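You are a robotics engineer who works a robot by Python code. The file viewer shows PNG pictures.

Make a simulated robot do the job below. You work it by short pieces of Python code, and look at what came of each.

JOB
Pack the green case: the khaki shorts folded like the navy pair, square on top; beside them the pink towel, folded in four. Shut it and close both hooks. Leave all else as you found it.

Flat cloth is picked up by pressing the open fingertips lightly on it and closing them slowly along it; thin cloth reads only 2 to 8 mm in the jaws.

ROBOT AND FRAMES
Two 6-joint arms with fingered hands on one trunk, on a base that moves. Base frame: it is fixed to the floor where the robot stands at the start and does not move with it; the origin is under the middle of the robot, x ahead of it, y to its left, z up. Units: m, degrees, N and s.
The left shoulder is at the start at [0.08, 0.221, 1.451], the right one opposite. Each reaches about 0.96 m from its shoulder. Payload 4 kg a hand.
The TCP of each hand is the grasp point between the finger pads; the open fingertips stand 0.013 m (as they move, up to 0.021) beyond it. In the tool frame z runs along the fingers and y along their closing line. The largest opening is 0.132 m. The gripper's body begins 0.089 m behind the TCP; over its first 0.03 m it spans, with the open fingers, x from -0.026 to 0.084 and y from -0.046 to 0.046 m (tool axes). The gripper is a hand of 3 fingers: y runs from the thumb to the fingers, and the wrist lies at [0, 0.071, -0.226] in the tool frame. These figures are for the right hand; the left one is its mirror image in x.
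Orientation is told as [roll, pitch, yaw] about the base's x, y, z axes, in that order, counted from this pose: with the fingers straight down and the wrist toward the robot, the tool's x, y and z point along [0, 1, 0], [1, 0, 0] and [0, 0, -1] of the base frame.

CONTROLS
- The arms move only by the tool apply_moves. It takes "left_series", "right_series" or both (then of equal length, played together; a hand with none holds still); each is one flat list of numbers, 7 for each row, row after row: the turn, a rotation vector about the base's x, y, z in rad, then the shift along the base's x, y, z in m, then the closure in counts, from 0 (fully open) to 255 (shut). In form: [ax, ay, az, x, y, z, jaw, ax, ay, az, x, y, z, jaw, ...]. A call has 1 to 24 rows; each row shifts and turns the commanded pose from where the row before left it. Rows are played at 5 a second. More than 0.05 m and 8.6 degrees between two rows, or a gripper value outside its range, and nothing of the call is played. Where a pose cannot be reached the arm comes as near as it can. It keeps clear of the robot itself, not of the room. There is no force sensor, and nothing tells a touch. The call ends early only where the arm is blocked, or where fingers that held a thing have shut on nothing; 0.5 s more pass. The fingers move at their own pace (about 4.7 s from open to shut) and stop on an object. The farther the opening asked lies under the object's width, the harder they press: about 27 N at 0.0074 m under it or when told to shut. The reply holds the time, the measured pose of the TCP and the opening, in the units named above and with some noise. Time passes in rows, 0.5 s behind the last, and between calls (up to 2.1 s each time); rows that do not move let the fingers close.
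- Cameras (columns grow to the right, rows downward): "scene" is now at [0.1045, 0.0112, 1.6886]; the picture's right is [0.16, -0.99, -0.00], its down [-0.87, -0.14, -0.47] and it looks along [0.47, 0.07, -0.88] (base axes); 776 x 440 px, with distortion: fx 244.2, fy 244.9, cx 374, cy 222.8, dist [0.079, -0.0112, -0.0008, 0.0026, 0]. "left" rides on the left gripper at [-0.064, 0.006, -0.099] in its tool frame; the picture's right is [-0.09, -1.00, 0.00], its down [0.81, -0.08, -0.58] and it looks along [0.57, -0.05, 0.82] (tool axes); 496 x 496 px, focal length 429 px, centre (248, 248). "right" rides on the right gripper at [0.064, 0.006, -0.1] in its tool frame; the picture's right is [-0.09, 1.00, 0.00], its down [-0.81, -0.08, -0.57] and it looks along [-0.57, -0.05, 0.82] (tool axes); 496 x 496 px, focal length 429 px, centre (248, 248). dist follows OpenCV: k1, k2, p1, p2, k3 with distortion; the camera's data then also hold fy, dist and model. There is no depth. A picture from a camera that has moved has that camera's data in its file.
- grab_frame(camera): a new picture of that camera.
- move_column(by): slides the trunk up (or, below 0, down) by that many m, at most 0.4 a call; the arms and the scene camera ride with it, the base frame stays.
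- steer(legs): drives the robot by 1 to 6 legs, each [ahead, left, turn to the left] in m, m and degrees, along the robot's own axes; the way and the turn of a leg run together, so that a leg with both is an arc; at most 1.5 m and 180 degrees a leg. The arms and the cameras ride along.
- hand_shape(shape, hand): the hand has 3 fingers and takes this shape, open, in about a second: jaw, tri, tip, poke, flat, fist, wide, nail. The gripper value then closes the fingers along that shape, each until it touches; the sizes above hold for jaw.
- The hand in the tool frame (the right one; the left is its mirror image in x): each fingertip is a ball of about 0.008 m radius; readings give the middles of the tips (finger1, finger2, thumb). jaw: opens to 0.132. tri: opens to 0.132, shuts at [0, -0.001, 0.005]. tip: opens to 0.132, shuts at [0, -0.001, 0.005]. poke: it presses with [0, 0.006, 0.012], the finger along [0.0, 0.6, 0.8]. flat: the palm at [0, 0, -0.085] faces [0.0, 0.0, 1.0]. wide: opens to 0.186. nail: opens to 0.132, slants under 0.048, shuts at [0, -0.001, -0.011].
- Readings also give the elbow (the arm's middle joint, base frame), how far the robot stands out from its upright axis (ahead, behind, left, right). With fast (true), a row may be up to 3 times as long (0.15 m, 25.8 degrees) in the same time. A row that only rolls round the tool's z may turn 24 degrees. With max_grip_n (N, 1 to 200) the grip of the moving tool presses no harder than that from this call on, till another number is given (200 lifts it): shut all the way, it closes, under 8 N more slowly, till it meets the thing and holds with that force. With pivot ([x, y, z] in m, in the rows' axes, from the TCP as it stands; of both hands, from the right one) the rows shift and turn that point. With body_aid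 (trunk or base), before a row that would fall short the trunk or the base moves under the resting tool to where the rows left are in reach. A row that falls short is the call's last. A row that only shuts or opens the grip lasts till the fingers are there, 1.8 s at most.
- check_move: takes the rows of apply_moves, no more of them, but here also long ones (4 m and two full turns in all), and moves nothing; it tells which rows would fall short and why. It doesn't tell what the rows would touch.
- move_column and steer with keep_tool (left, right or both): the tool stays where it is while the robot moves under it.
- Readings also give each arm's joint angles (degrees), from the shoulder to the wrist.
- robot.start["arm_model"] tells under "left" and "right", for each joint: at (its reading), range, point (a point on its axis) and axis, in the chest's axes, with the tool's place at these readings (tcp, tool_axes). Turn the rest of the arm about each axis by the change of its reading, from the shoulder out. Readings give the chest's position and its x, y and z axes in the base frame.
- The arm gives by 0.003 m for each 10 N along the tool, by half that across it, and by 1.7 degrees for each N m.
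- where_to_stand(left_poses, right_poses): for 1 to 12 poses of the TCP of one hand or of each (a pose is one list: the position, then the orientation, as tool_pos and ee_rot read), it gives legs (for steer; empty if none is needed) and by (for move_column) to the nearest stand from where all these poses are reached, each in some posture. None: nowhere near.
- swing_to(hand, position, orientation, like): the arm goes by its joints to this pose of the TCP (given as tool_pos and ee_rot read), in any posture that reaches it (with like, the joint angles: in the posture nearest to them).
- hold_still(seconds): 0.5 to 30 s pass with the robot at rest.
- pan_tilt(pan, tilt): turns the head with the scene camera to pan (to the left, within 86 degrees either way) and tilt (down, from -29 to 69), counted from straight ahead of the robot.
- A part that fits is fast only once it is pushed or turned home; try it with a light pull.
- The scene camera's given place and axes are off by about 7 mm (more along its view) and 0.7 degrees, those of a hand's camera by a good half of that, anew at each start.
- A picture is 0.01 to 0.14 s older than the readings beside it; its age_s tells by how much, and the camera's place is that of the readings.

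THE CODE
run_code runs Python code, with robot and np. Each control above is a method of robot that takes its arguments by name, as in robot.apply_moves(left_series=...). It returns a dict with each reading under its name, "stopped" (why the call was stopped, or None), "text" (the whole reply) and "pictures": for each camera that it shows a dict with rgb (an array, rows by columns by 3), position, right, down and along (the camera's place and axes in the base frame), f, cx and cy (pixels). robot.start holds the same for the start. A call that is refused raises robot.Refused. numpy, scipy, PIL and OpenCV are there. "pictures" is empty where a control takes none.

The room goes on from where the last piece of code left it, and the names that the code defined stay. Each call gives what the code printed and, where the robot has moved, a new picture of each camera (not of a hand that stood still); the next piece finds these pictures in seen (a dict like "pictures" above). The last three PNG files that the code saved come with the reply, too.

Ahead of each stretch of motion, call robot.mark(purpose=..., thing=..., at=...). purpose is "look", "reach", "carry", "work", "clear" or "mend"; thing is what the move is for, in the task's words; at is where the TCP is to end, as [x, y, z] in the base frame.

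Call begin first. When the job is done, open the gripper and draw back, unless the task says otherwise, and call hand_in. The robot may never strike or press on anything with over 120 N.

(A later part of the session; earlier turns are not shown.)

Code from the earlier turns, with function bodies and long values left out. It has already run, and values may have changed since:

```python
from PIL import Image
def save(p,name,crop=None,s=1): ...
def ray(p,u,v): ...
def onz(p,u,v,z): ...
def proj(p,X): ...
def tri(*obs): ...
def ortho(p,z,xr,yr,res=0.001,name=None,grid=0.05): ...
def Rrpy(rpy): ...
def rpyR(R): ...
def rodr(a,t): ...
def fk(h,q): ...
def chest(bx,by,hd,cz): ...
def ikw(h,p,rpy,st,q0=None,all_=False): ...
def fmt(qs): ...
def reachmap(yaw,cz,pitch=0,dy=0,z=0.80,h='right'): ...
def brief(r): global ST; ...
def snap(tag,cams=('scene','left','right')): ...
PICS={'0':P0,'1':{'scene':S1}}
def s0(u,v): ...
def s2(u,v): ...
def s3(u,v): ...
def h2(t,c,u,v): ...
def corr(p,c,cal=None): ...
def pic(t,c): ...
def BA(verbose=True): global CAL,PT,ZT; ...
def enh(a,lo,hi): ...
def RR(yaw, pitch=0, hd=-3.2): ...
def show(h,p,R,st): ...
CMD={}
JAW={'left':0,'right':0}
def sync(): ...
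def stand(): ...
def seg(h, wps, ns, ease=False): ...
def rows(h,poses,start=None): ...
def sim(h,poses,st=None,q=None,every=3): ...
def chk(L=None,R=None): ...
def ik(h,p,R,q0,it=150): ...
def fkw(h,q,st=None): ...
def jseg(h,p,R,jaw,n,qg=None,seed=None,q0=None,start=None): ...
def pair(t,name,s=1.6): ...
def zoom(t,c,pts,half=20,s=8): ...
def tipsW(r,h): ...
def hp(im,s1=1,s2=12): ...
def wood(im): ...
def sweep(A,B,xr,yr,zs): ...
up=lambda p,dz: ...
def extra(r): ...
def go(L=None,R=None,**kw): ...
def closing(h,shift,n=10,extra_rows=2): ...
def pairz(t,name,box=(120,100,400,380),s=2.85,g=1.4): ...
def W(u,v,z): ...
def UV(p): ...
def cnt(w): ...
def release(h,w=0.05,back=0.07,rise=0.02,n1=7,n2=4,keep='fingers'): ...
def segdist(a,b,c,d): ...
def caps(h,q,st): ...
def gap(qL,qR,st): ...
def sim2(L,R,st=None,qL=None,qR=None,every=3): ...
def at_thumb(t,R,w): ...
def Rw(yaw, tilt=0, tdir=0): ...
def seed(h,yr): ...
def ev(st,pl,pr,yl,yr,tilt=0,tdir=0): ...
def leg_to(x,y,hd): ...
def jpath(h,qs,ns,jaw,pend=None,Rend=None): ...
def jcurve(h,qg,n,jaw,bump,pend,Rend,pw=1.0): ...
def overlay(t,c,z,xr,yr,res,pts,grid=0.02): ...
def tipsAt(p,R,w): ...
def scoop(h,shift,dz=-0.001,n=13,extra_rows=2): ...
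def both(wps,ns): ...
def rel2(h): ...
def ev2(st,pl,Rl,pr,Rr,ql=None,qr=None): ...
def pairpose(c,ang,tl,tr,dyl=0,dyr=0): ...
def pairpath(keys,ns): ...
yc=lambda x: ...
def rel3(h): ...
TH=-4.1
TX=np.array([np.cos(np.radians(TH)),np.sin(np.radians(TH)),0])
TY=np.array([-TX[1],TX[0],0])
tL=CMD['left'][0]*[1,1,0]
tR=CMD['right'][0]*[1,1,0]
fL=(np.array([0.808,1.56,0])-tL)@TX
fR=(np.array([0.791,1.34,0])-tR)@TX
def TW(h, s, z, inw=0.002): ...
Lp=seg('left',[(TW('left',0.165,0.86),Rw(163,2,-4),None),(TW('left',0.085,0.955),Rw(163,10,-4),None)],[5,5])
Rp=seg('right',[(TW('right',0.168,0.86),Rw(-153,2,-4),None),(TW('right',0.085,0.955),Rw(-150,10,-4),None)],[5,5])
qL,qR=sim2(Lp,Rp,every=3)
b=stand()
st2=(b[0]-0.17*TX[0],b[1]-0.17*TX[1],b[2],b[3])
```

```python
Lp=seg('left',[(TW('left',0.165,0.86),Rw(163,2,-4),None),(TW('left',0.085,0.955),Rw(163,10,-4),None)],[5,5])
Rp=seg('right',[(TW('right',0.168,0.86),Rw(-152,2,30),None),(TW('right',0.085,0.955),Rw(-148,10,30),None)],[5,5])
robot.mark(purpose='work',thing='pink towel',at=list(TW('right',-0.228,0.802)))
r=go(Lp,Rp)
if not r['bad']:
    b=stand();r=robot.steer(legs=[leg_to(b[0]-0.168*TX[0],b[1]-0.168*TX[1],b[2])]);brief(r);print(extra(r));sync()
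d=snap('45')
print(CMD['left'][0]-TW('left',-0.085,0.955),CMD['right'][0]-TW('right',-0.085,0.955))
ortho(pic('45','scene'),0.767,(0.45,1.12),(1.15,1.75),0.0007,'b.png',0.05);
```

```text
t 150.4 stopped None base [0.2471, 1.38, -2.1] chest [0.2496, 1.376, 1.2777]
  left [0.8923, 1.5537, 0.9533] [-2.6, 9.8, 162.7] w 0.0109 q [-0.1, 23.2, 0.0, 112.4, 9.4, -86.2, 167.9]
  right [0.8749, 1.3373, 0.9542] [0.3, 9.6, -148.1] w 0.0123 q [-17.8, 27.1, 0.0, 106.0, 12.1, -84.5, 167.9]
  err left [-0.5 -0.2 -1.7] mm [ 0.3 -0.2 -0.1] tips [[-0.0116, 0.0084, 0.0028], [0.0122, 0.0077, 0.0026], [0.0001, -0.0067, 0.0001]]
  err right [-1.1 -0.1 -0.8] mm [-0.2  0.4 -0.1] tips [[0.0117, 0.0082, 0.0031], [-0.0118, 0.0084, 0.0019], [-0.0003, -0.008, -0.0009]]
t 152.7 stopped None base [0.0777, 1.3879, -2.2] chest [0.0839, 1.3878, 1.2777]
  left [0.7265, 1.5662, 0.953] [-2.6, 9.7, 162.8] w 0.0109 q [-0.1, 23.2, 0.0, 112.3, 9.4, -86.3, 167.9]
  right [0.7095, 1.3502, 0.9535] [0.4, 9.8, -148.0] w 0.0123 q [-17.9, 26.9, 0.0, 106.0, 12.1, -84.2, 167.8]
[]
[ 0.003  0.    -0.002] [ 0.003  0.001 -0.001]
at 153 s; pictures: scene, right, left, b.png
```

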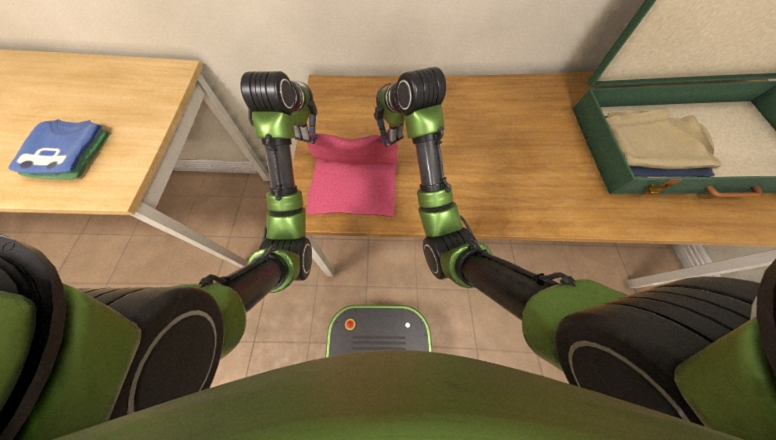

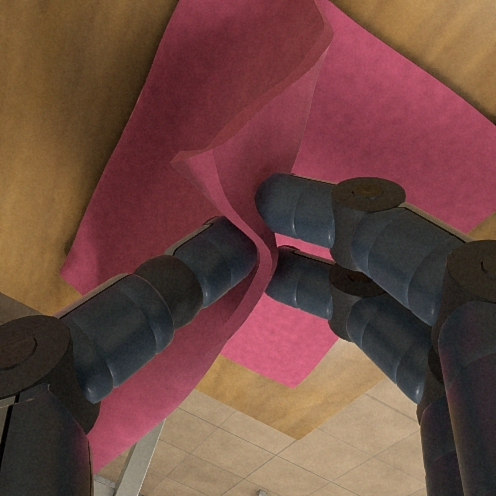

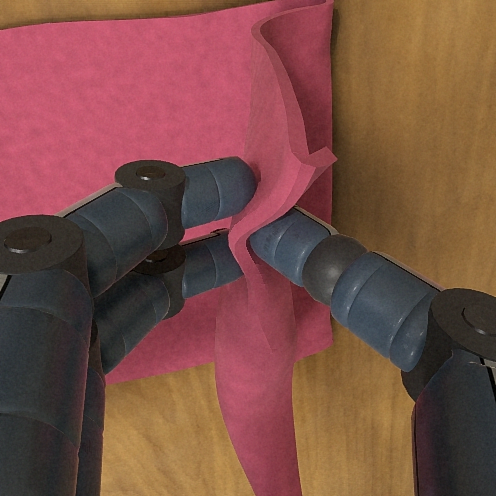

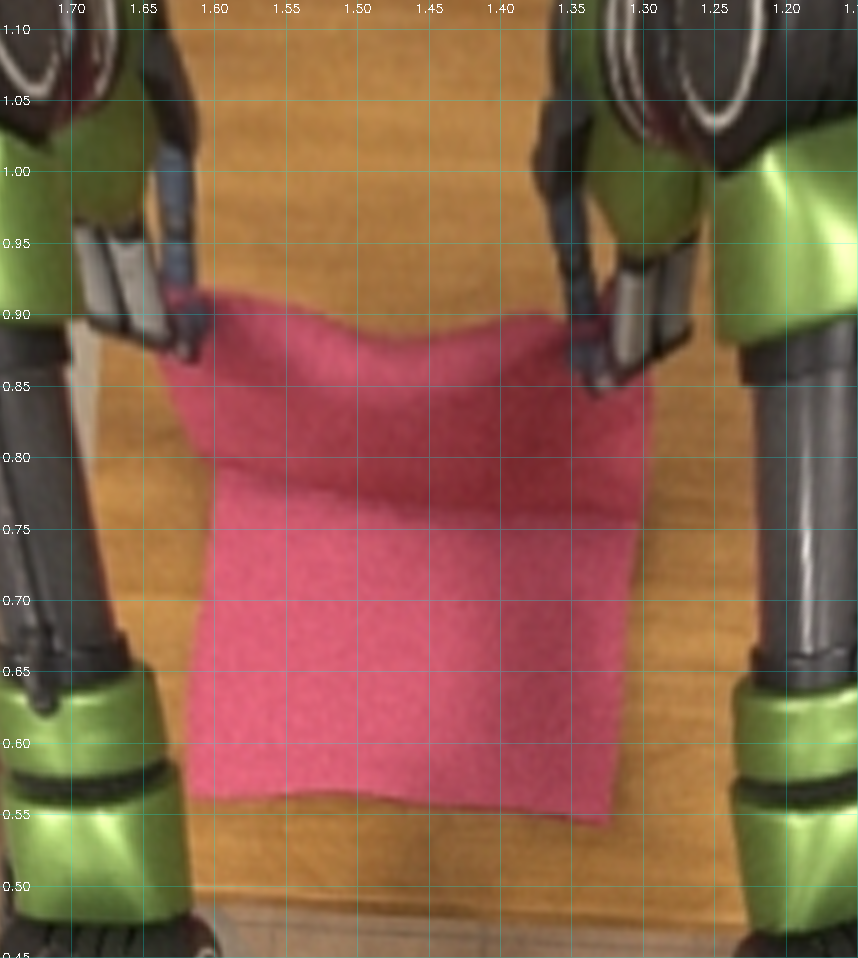

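```python
Lp=seg('left',[(TW('left',-0.165,0.875,-0.004),Rw(163,26,-4),None),(TW('left',-0.226,0.80,-0.004),Rw(163,40,-4),None)],[5,5])
Rp=seg('right',[(TW('right',-0.165,0.875,-0.004),Rw(-148,26,30),None),(TW('right',-0.226,0.80,-0.004),Rw(-148,38,30),None)],[5,5])
sim2(Lp,Rp,every=9)
r=go(Lp,Rp);d=snap('46')
ortho(pic('46','scene'),0.772,(0.45,0.95),(1.15,1.75),0.0005,'b.png',0.05);
```

```text
0 L [  0  18 116  10 -82 167]  R [-18  22 110  13 -80 168]  0.145 ('fing', 'fing')
9 L [  4 -25 123  38 -23 133]  R [-22 -18 119  26 -25 153]  0.171 ('fing', 'fing')
worst gap (np.float64(0.145), 'fing', 'fing', 0)
t 155.5 stopped None base [0.0777, 1.3879, -2.2] chest [0.0806, 1.3875, 1.2777]
  left [0.5822, 1.5816, 0.8004] [-10.9, 38.7, 159.2] w 0.0091 q [3.5, -25.3, 0.0, 122.8, 37.0, -22.7, 133.9]
  right [0.5647, 1.3534, 0.8006] [1.5, 37.8, -147.7] w 0.0115 q [-22.4, -18.2, 0.0, 118.9, 25.5, -25.3, 153.1]
  err left [-0.8 -0.5  0.4] mm [0.2 0.  0.1] tips [[-0.0126, 0.0074, 0.0029], [0.0124, 0.0074, 0.003], [-0.0012, -0.0079, 0.0013]]
  err right [-0.7 -0.3  0.6] mm [-0.1  0.2 -0.2] tips [[0.0117, 0.0082, 0.0031], [-0.0124, 0.0075, 0.0022], [0.0002, -0.0084, 0.0007]]
at 156 s; pictures: scene, right, left, b.png
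```

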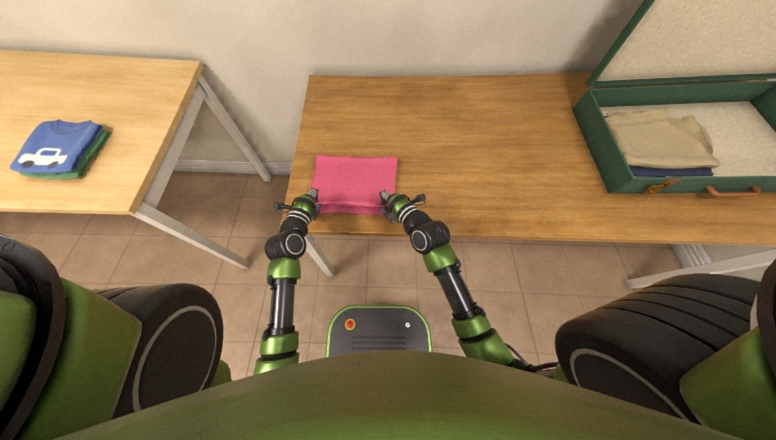

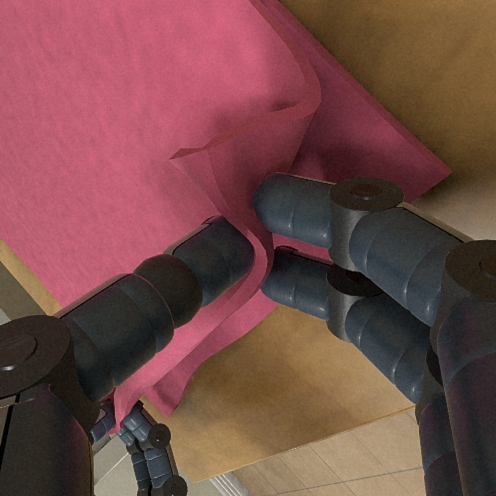

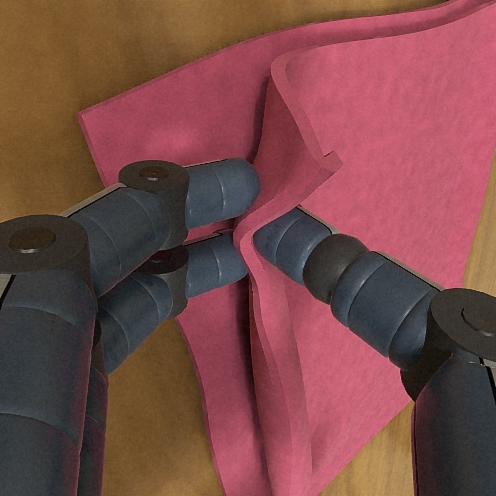

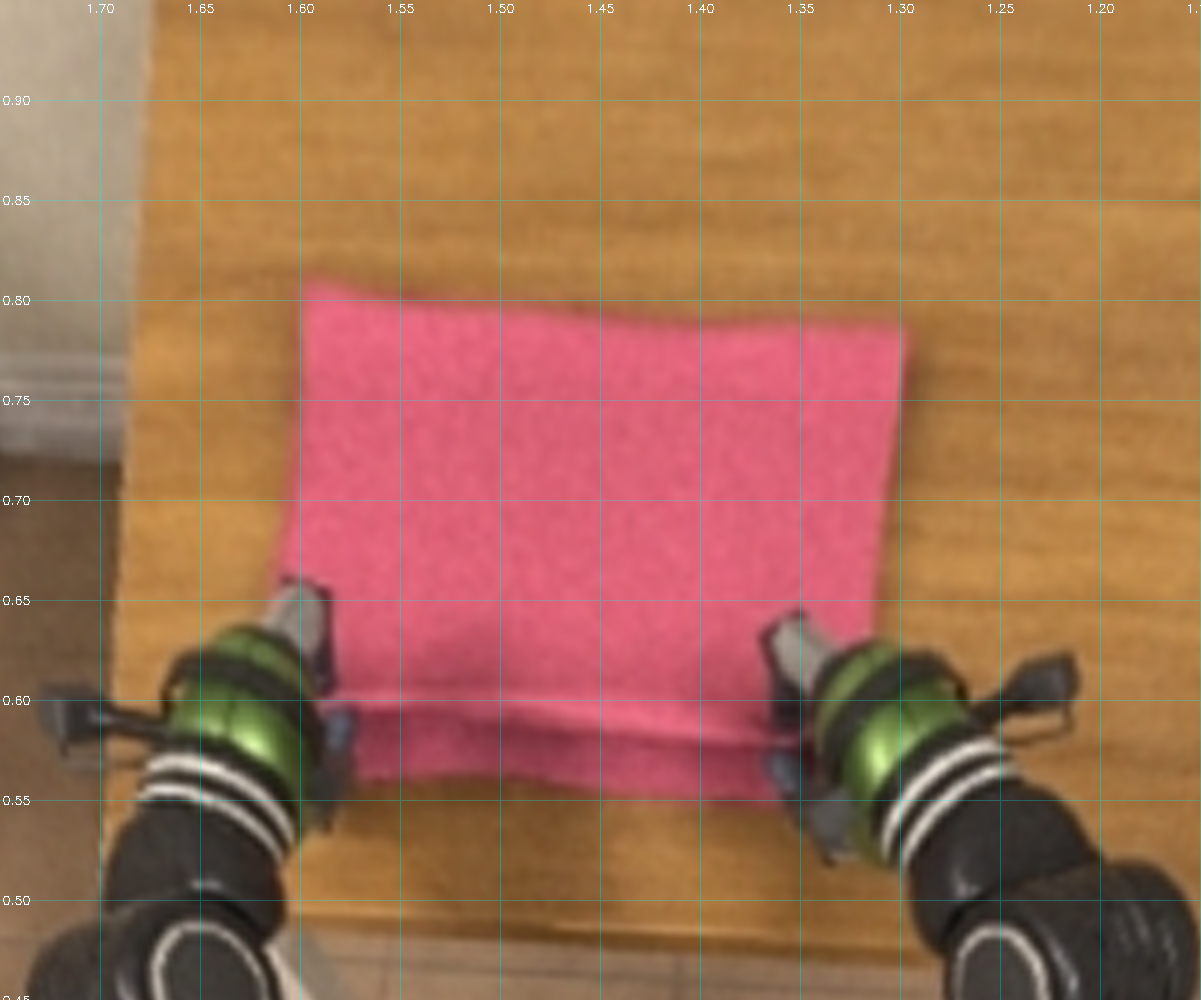

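```python
def relT(h,yaw,td):
    J=lambda w:cnt(w)
    P=seg(h,[(TW(h,-0.238,0.792,-0.004),Rw(yaw,34,td),None)],[2])
    sv=CMD[h],JAW[h];CMD[h]=P[-1][:2];JAW[h]=cnt(0.01)
    P+=seg(h,[(TW(h,-0.258,0.79,-0.004),Rw(yaw,18,td),J(0.04)),(TW(h,-0.295,0.795,-0.004),Rw(yaw,14,td),J(0.055)),(TW(h,-0.29,0.88,-0.004),Rw(yaw,8,td),J(0.064))],[6,4,3])
    CMD[h],JAW[h]=sv
    return P
Lp=relT('left',161,-4);Rp=relT('right',-143,30)
sim2(Lp,Rp,every=3)
robot.mark(purpose='clear',thing='pink towel',at=list(Rp[-1][0]))
r=go(Lp,Rp);d=snap('47')
ortho(pic('47','scene'),0.772,(0.45,0.95),(1.15,1.75),0.0005,'b.png',0.05);
```

```text
0 L [  4 -25 124  34 -27 137]  R [-22 -18 120  27 -28 150]  0.168 ('fing', 'fing')
3 L [  4 -23 126  25 -39 146]  R [-24 -16 121  20 -39 155]  0.161 ('fing', 'fing')
6 L [  4 -20 128  19 -50 153]  R [-25 -13 122  14 -50 162]  0.156 ('fing', 'fing')
9 L [  4 -21 131  17 -57 155]  R [-28 -13 125  10 -56 166]  0.153 ('fing', 'fing')
12 L [  4 -19 136  15 -68 159]  R [-30 -11 130   7 -67 170]  0.151 ('fing', 'fing')
14 L [  4 -11 141  14 -85 163]  R [-29  -3 134   7 -83 172]  0.148 ('fing', 'fing')
worst gap (np.float64(0.148), 'fing', 'fing', 14)
t 159.9 stopped None base [0.0777, 1.3879, -2.2] chest [0.081, 1.3877, 1.2777]
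  left [0.5191, 1.5869, 0.8803] [-2.0, 7.6, 160.9] w 0.0637 q [3.6, -10.6, 0.0, 141.0, 13.6, -84.4, 163.2]
  right [0.5018, 1.3583, 0.8802] [0.9, 8.0, -142.9] w 0.0633 q [-29.2, -3.6, 0.0, 134.1, 6.7, -82.8, 171.8]
  err left [-0.1  0.2  0.3] mm [-0.   0.1  0. ] tips [[-0.0124, 0.0405, 0.005], [0.0113, 0.0386, 0.0046], [0.0001, -0.0411, 0.004]]
  err right [0.2 0.  0.2] mm [0.1 0.  0. ] tips [[0.0123, 0.0398, 0.0057], [-0.0119, 0.0393, 0.0051], [0.0002, -0.0415, 0.0032]]
at 160 s; pictures: scene, right, left, b.png
```

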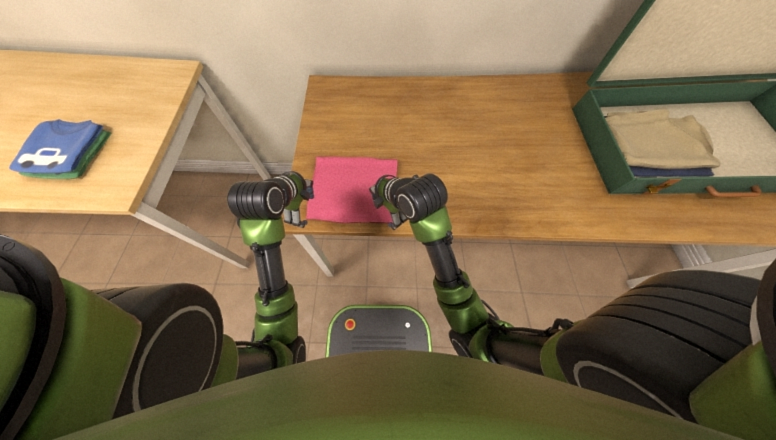

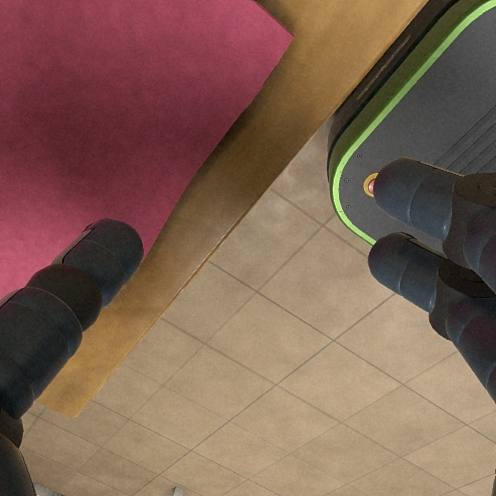

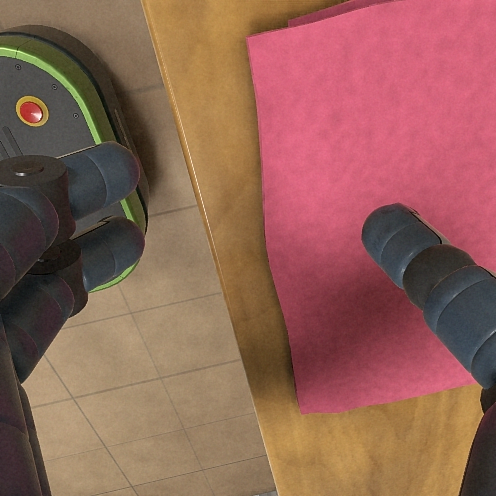

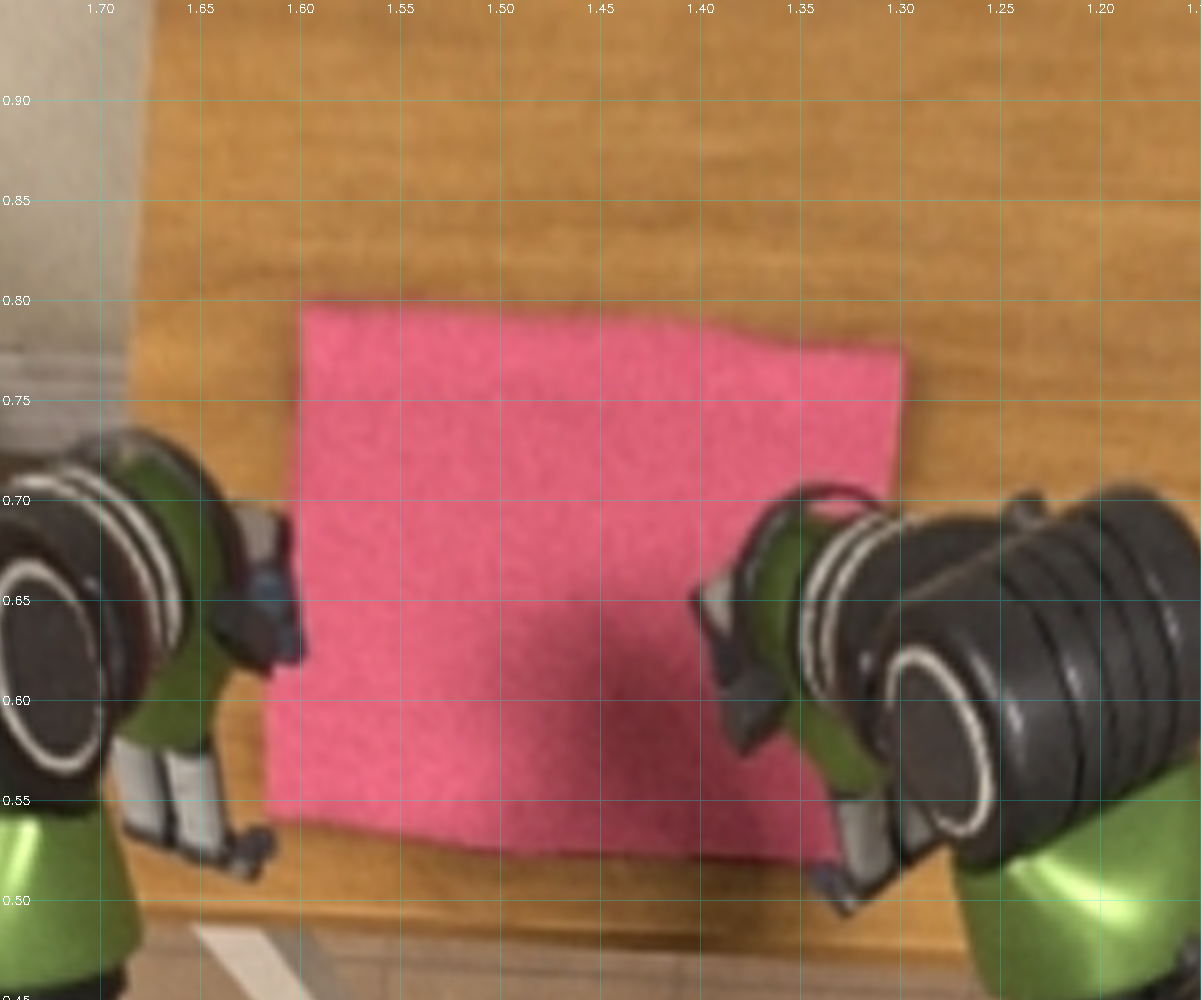

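```python
for st in [(0.18,1.40,-8,1.42),(0.18,1.44,-10,1.42),(0.17,1.48,-12,1.42)]:
    print(st)
    print('  grip',ev(st,(0.75,1.33,0.777),(0.572,1.345,0.777),90,-100))
    print('  top ',ev(st,(0.758,1.45,0.885),(0.58,1.465,0.885),90,-100))
    print('  end ',ev(st,(0.768,1.575,0.795),(0.59,1.59,0.795),90,-100,15,-93))
    s_=(st[0],st[1]+0.1)+st[2:]
    print('  end+',ev(s_,(0.768,1.575,0.795),(0.59,1.59,0.795),90,-100,20,-93))
st=(0.18,1.62,-10,1.42)
print('L->R grip',ev(st,(0.768,1.575,0.777),(0.59,1.59,0.777),90,-100))
print('  end ',ev(st,(0.75,1.33,0.795),(0.572,1.345,0.795),90,-100,15,87))
st=(0.18,1.52,-10,1.42)
print('L->R grip',ev(st,(0.768,1.575,0.777),(0.59,1.59,0.777),90,-100))
print('  top ',ev(st,(0.758,1.45,0.885),(0.58,1.465,0.885),90,-100))
print('  end ',ev(st,(0.75,1.33,0.795),(0.572,1.345,0.795),90,-100,15,87))
print('  carry',ev2(st,(0.55,1.75,0.9),Rw(100),(0.765,1.39,0.777),Rw(-165),np.array([0,10,0,90,30,-80,100.]),np.array([-10,10,0,90,10,-70,160.])))
```

```text
(0.18, 1.4, -8, 1.42)
  grip [-16  20  63  39 -70 105] [-26  -5  95  37 -73 112] gap 0.053 flange-cam
  top  [ -2  15  89  39 -94 107] [-42   4 103  28 -78 135] gap 0.019 fore-flange
  end  [ 19  18  65  54 -96  79] [-58  27  58  12 -63 145] gap -0.035 fore-wrist
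  end+ [  9  17  65  60 -88  83] [-51  16  74  11 -73 141] gap -0.001 fore-wrist
(0.18, 1.44, -10, 1.42)
  grip [-18  22  61  38 -66 108] [-21  -6  96  38 -76 107] gap 0.053 flange-cam
  top  [ -5  15  89  38 -91 110] [-39   3 105  31 -81 131] gap 0.032 fore-flange
  end  [ 17  16  69  54 -93  82] [-56  22  65  14 -66 142] gap -0.019 fore-wrist
  end+ [  7  16  67  60 -84  86] [-49  13  79  12 -75 137] gap 0.016 fore-wrist
(0.17, 1.48, -12, 1.42)
  grip [-20  26  54  38 -63 109] [-17  -4  94  39 -81 101] gap 0.053 flange-cam
  top  [ -7  17  86  37 -88 113] [-34   3 105  33 -84 126] gap 0.045 fore2-flange
  end  [ 15  16  69  55 -90  84] [-54  20  69  15 -68 138] gap -0.002 fore-wrist
  end+ [  5  17  65  61 -80  87] [-46  12  80  13 -76 132] gap 0.031 fore-wrist
L->R grip [-11  20  64  39 -72 102] [-31   0  90  36 -71 114] gap 0.053 flange-cam
  end  [-37  53  12  23 -45 123] FAIL0.035 [  17   -1   89   53 -104   80] gap 0.039 hand-cam
L->R grip [  1  15  70  40 -81  94] [-43   7  82  32 -63 125] gap 0.049 fore-wrist
  top  [-14  19  83  36 -85 116] [-27  -2 110  35 -87 122] gap 0.053 flange-cam
  end  [-31  39  38  21 -61 122] [  2  -6  95  55 -92  89] gap 0.054 flange-cam
  carry [  32  -18  127   43 -112   94] [-20  16  69   4 -46 172] FAIL0.006 gap 0.277 fing-wrist
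at 160 s; pictures: none, as the robot has not moved
```

```python
robot.mark(purpose='reach',thing='pink towel',at=[0.59,1.59,0.86])
r=robot.move_column(by=0.135);brief(r);sync()
r=robot.steer(legs=[leg_to(0.165,1.52,-10)]);brief(r);print(extra(r));sync()
d=snap('48')
ortho(pic('48','scene'),0.772,(0.45,0.95),(1.15,1.75),0.0005,'b.png',0.05);
gL=np.array([0.767,1.58,0.777]);gR=np.array([0.59,1.592,0.777]);RL=Rw(87,4,-94);RRt=Rw(-99,4,-94)
Lp=seg('left',[((0.72,1.66,0.94),Rw(115),None),(up(gL,0.085),RL,None)],[6,5])
Rp=seg('right',[((0.58,1.52,0.94),Rw(-120),None),(up(gR,0.085),RRt,None)],[6,5])
sim2(Lp,Rp,every=2);
```

```text
t 162.2 stopped None base [0.0777, 1.3879, -2.2] chest [0.0815, 1.3878, 1.4126]
  left [0.52, 1.5865, 1.0144] [-2.0, 7.5, 160.9] w 0.0637 q [3.5, -10.5, 0.0, 140.8, 13.5, -84.3, 163.2]
  right [0.5026, 1.3583, 1.0144] [0.9, 7.9, -142.9] w 0.0633 q [-29.2, -3.6, 0.0, 134.0, 6.8, -82.7, 171.8]
t 164.4 stopped None base [0.1661, 1.5182, -9.9] chest [0.1666, 1.5174, 1.4126]
  left [0.628, 1.6556, 1.0155] [-2.1, 7.6, 153.1] w 0.0637 q [3.6, -10.6, 0.0, 141.0, 13.6, -84.4, 163.2]
  right [0.5799, 1.4319, 1.0155] [0.9, 8.0, -150.7] w 0.0633 q [-29.3, -3.6, 0.0, 134.1, 6.7, -82.8, 171.9]
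[]
0 L [  6  -8 137  19 -86 156]  R [-31  -3 132   9 -83 169]  0.132 ('fing', 'fing')
2 L [  9  -2 127  28 -90 144]  R [-33  -1 126  14 -83 162]  0.109 ('fing', 'fing')
4 L [ 10   4 116  34 -94 132]  R [-36   1 119  18 -83 155]  0.102 ('fing', 'fing')
6 L [  9   8 106  38 -96 121]  R [-39   4 111  22 -82 148]  0.097 ('hand', 'fing')
8 L [  6  12  95  42 -95 110]  R [-42   7 103  24 -80 141]  0.061 ('fore2', 'flange')
10 L [  3  17  83  44 -95  99]  R [-44  11  93  26 -78 134]  0.019 ('fore', 'flange')
worst gap (np.float64(0.019), 'fore', 'flange', 10)
at 164 s; pictures: scene, right, left, b.png
```

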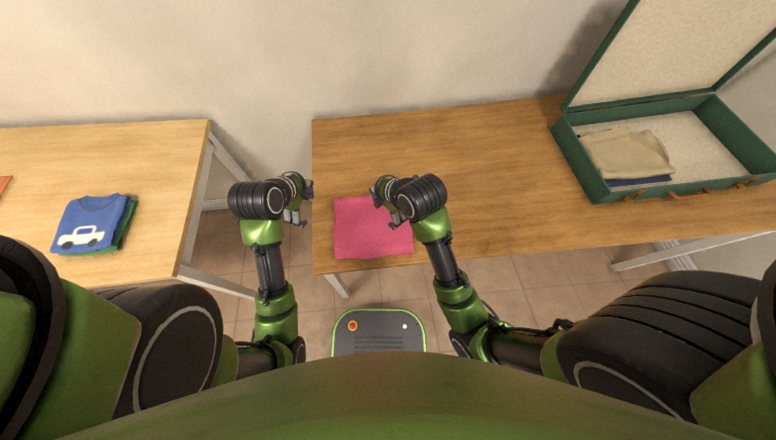

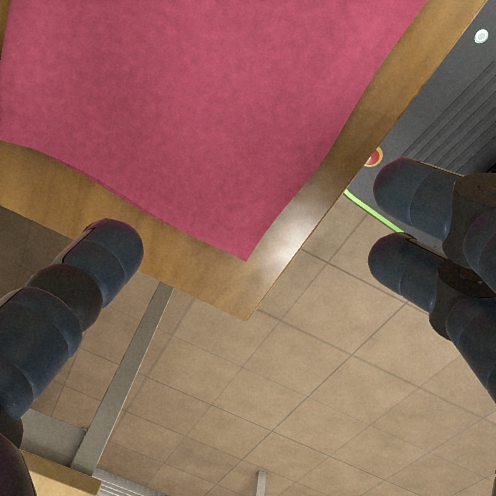

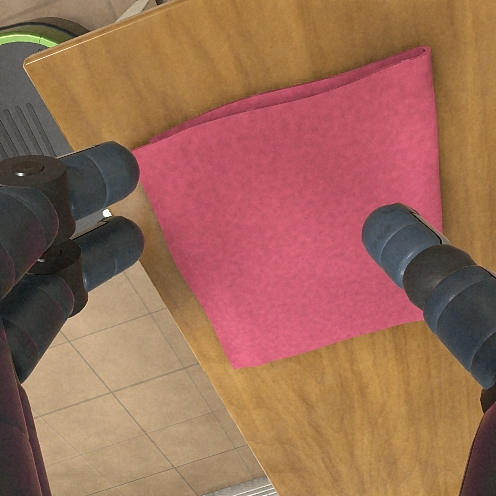

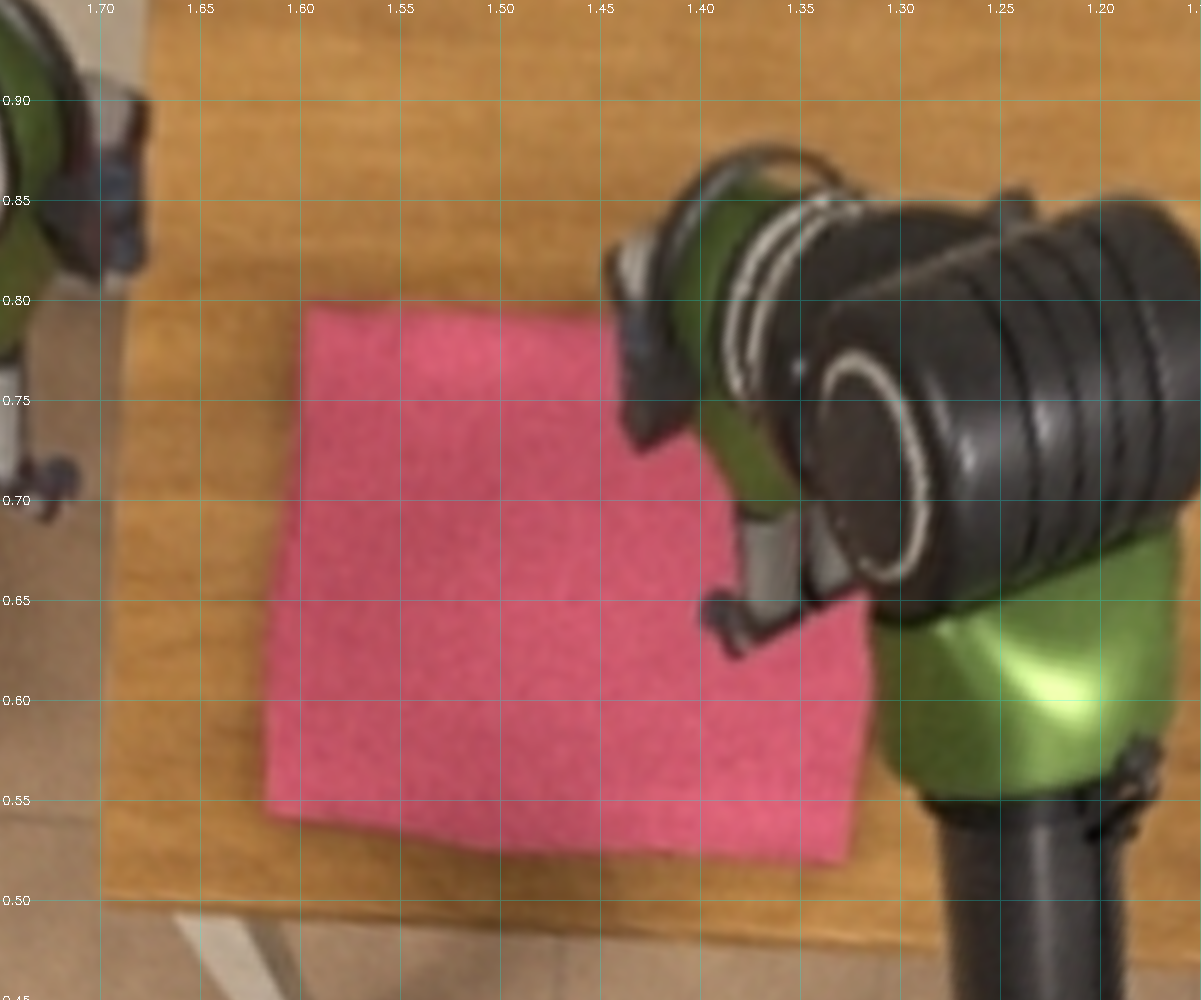

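```python
gL=np.array([0.768,1.579,0.7765]);gR=np.array([0.589,1.599,0.7765]);RL=Rw(90,3,-94);RRt=Rw(-97,3,-94)
Lp=seg('left',[((0.73,1.65,0.92),Rw(113),cnt(0.056)),(up(gL,0.05),RL,None)],[6,5])
Rp=seg('right',[((0.575,1.51,0.90),Rw(-120),cnt(0.056)),(up(gR,0.05),RRt,None)],[6,5])
qL,qR=sim2(Lp,Rp,every=2);print(ev2(stand(),gL,RL,gR,RRt,qL,qR))
r=go(Lp,Rp);d=snap('49')
T=tipsAt(gL,RL,0.056)+tipsAt(gR,RRt,0.056)
Image.fromarray(np.hstack([overlay('49',c,0.769,(0.5,0.84),(1.47,1.71),0.0004,T) for c in ('left','right')])).save('a.png')
```

```text
0 L [  6  -8 137  19 -86 156]  R [-30  -4 131   9 -82 168]  0.133 ('fing', 'fing')
2 L [  8  -2 125  28 -88 143]  R [-33  -3 124  15 -80 161]  0.113 ('fing', 'fing')
4 L [  9   4 113  34 -92 129]  R [-35  -2 116  19 -78 152]  0.112 ('fing', 'fing')
6 L [  8   9 101  38 -93 118]  R [-38   1 108  23 -77 145]  0.11 ('fore', 'flange')
8 L [  5  12  90  40 -90 109]  R [-41   6  98  25 -75 137]  0.065 ('fore2', 'flange')
10 L [  3  16  78  43 -88  98]  R [-44  11  87  28 -73 129]  0.027 ('fore', 'flange')
worst gap (np.float64(0.027), 'fore', 'flange', 10)
[  3  17  68  43 -82  92] [-44  11  78  30 -66 125] gap 0.036 fore-wrist
t 167.2 stopped None base [0.1661, 1.5182, -9.9] chest [0.169, 1.5185, 1.4126]
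  left [0.7681, 1.5798, 0.8261] [0.2, 3.2, 89.8] w 0.056 q [2.9, 16.7, 0.0, 77.0, 42.9, -88.2, 97.5]
  right [0.5891, 1.5997, 0.8264] [0.2, -3.1, -96.9] w 0.0567 q [-44.3, 10.7, 0.0, 86.6, 28.0, -72.7, 128.6]
  err left [ 0.1  0.8 -0.4] mm [-0.2 -0.  -0.2] tips [[-0.0118, 0.0364, 0.0048], [0.0117, 0.0356, 0.0056], [0.0, -0.0363, 0.0041]]
  err right [ 0.1  0.7 -0.1] mm [-0.1 -0.   0.1] tips [[0.0108, 0.0363, 0.0051], [-0.0126, 0.0359, 0.0051], [0.0004, -0.037, 0.0042]]
at 167 s; pictures: scene, right, left, a.png
```

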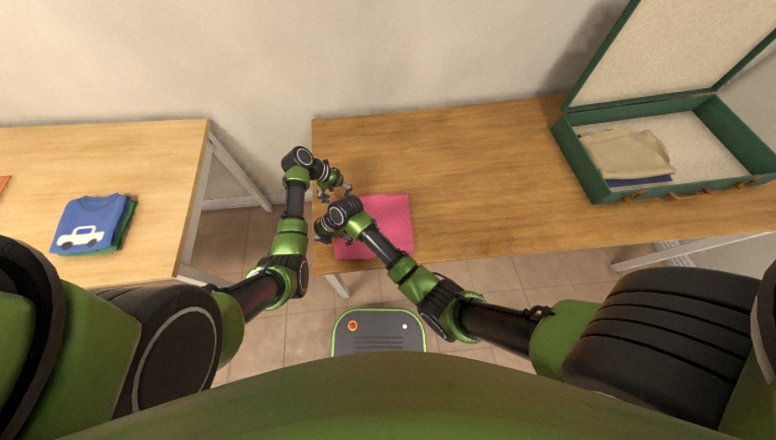

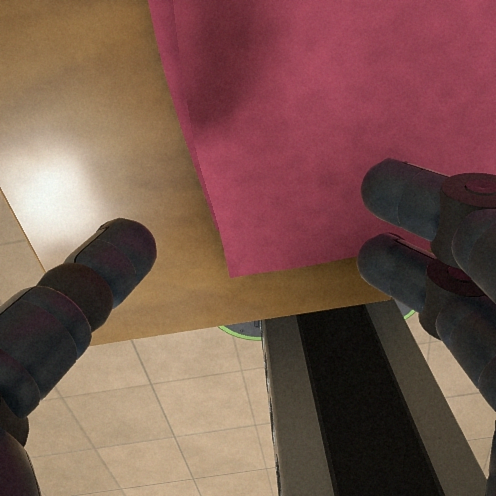

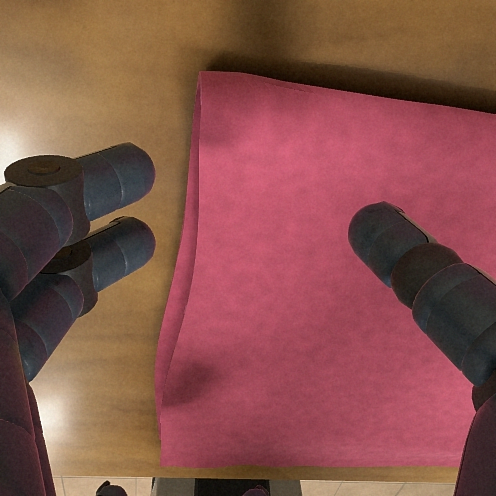

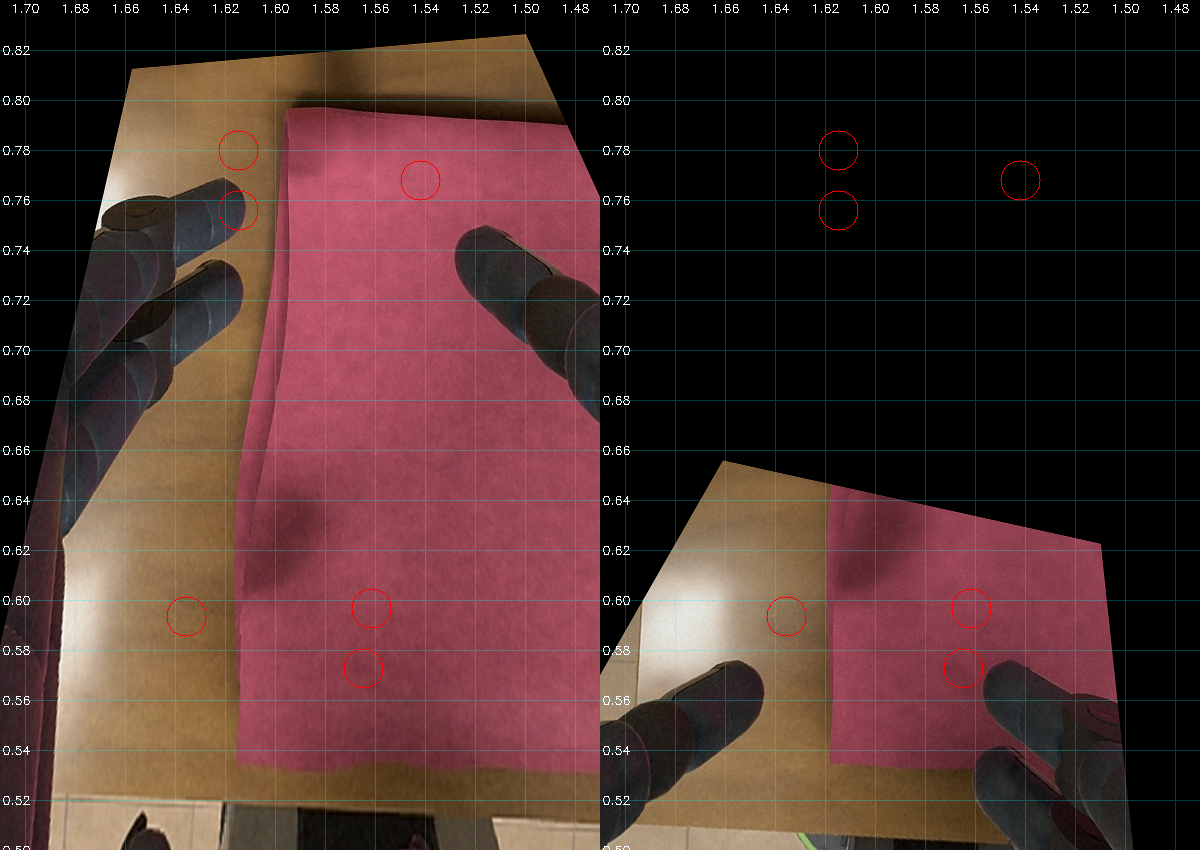

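```python
gL=np.array([0.768,1.578,0.7765]);gR=np.array([0.581,1.596,0.7765])
Lp=seg('left',[(up(gL,0.015),None,None),(gL,None,None)],[2,3])
Rp=seg('right',[(up(gR,0.015),None,None),(gR,None,None)],[2,3])
r=go(Lp,Rp)
eL=r['left_tool_pos'][2]-gL[2];eR=r['right_tool_pos'][2]-gR[2]
if not r['bad'] and max(eL,eR)<0.004:
    Lp=scoop('left',-0.022,dz=-0.001 if eL<0.001 else 0,n=12);Rp=scoop('right',0.022,dz=-0.001 if eR<0.001 else 0,n=12)
    robot.mark(purpose='work',thing='pink towel',at=list(Rp[-1][0]))
    r=go(Lp,Rp)
d=snap('50');pair('50','a.png')
```

```text
t 168.8 stopped None base [0.1661, 1.5182, -9.9] chest [0.1681, 1.5184, 1.4126]
  left [0.7685, 1.579, 0.7766] [0.1, 3.4, 89.8] w 0.0563 q [2.9, 18.0, 0.0, 66.8, 43.6, -81.6, 91.3]
  right [0.5813, 1.5967, 0.7781] [0.3, -3.1, -96.9] w 0.0567 q [-44.5, 9.9, 0.0, 79.4, 29.3, -65.7, 124.8]
  err left [0.5 1.  0.1] mm [-0.4 -0.1 -0.2] tips [[-0.0118, 0.0364, 0.0048], [0.0117, 0.0356, 0.0056], [0.0, -0.0363, 0.0041]]
  err right [0.3 0.7 1.6] mm [-0.1 -0.1  0.1] tips [[0.0108, 0.0363, 0.0051], [-0.0126, 0.0359, 0.0051], [0.0004, -0.037, 0.0042]]
t 171.8 stopped None base [0.1661, 1.5182, -9.9] chest [0.1681, 1.5186, 1.4126]
  left [0.7681, 1.558, 0.7758] [0.2, 3.2, 89.8] w 0.0133 q [0.4, 18.5, 0.0, 66.0, 43.4, -79.7, 93.0]
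  right [0.5795, 1.5758, 0.7779] [0.3, -3.0, -96.9] w 0.0157 q [-42.3, 7.7, 0.0, 82.2, 30.1, -67.2, 122.9]
  err left [0.1 2.  0.3] mm [-0.2 -0.  -0.2] tips [[-0.0119, 0.011, 0.0028], [0.0115, 0.0112, 0.0027], [0.0005, -0.0078, 0.0]]
  err right [1.2 1.6 1.4] mm [-0.  -0.1  0.1] tips [[0.0118, 0.0121, 0.0033], [-0.0122, 0.0111, 0.0026], [-0.0001, -0.0073, 0.0004]]
at 172 s; pictures: scene, right, left, a.png
```

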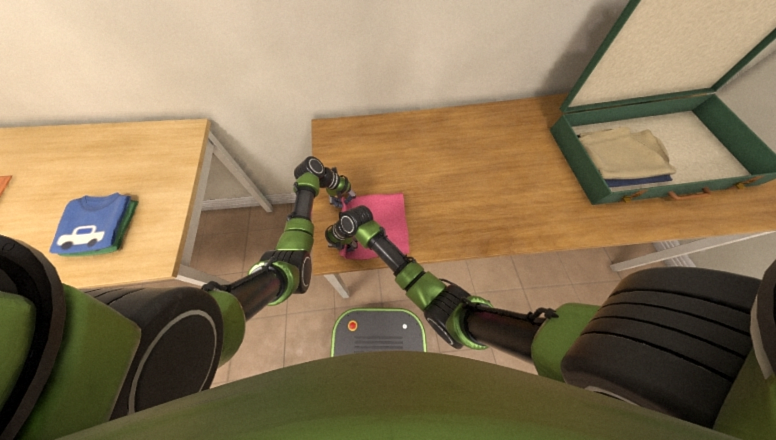

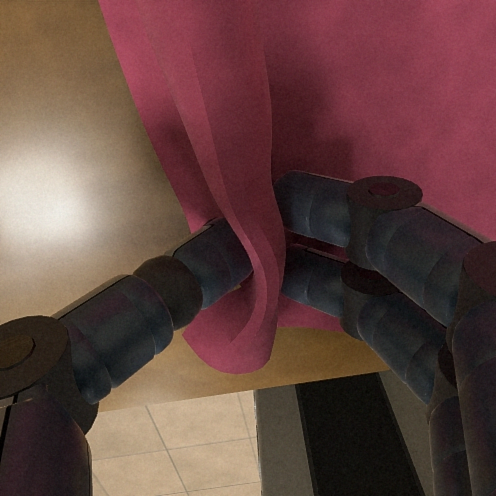

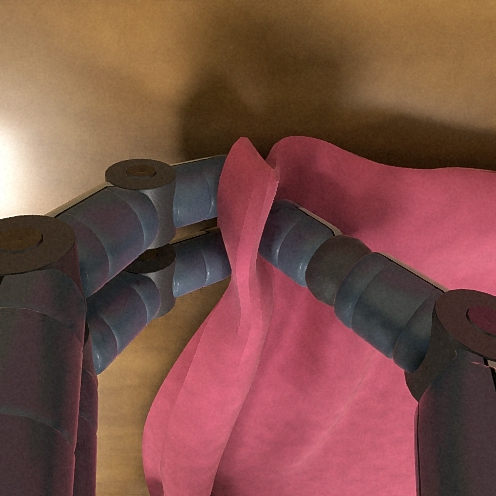

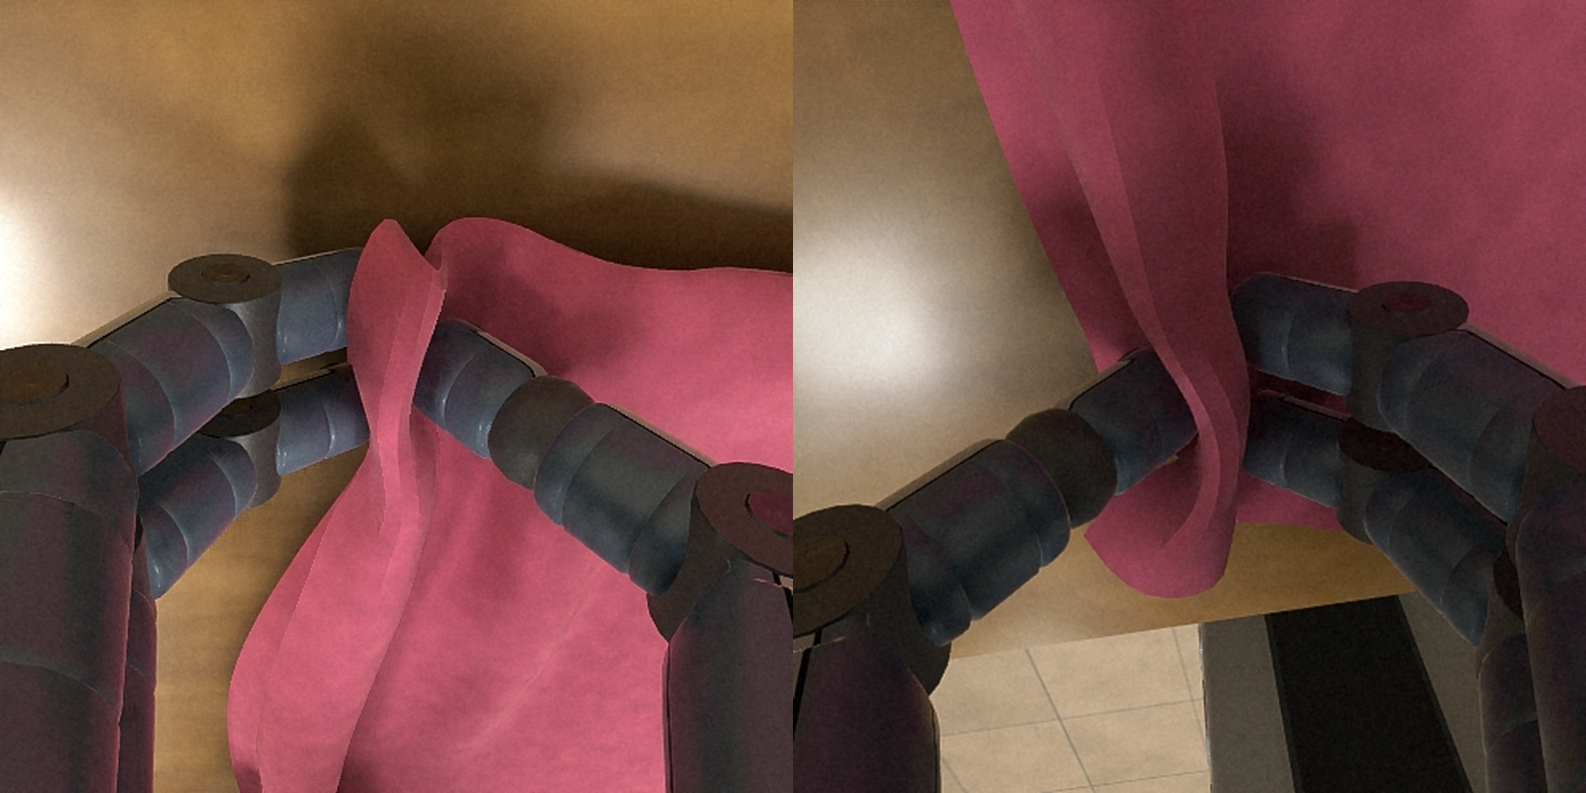

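```python
import inspect
snap('51')
ortho(pic('51','scene'),0.772,(0.45,0.95),(1.15,1.75),0.0007,'a.png',0.05)
pair('51','b.png')
save(PICS['51']['scene'],'c.png',None,1.8)
```

```text
at 172 s; pictures: a.png, b.png, c.png
```

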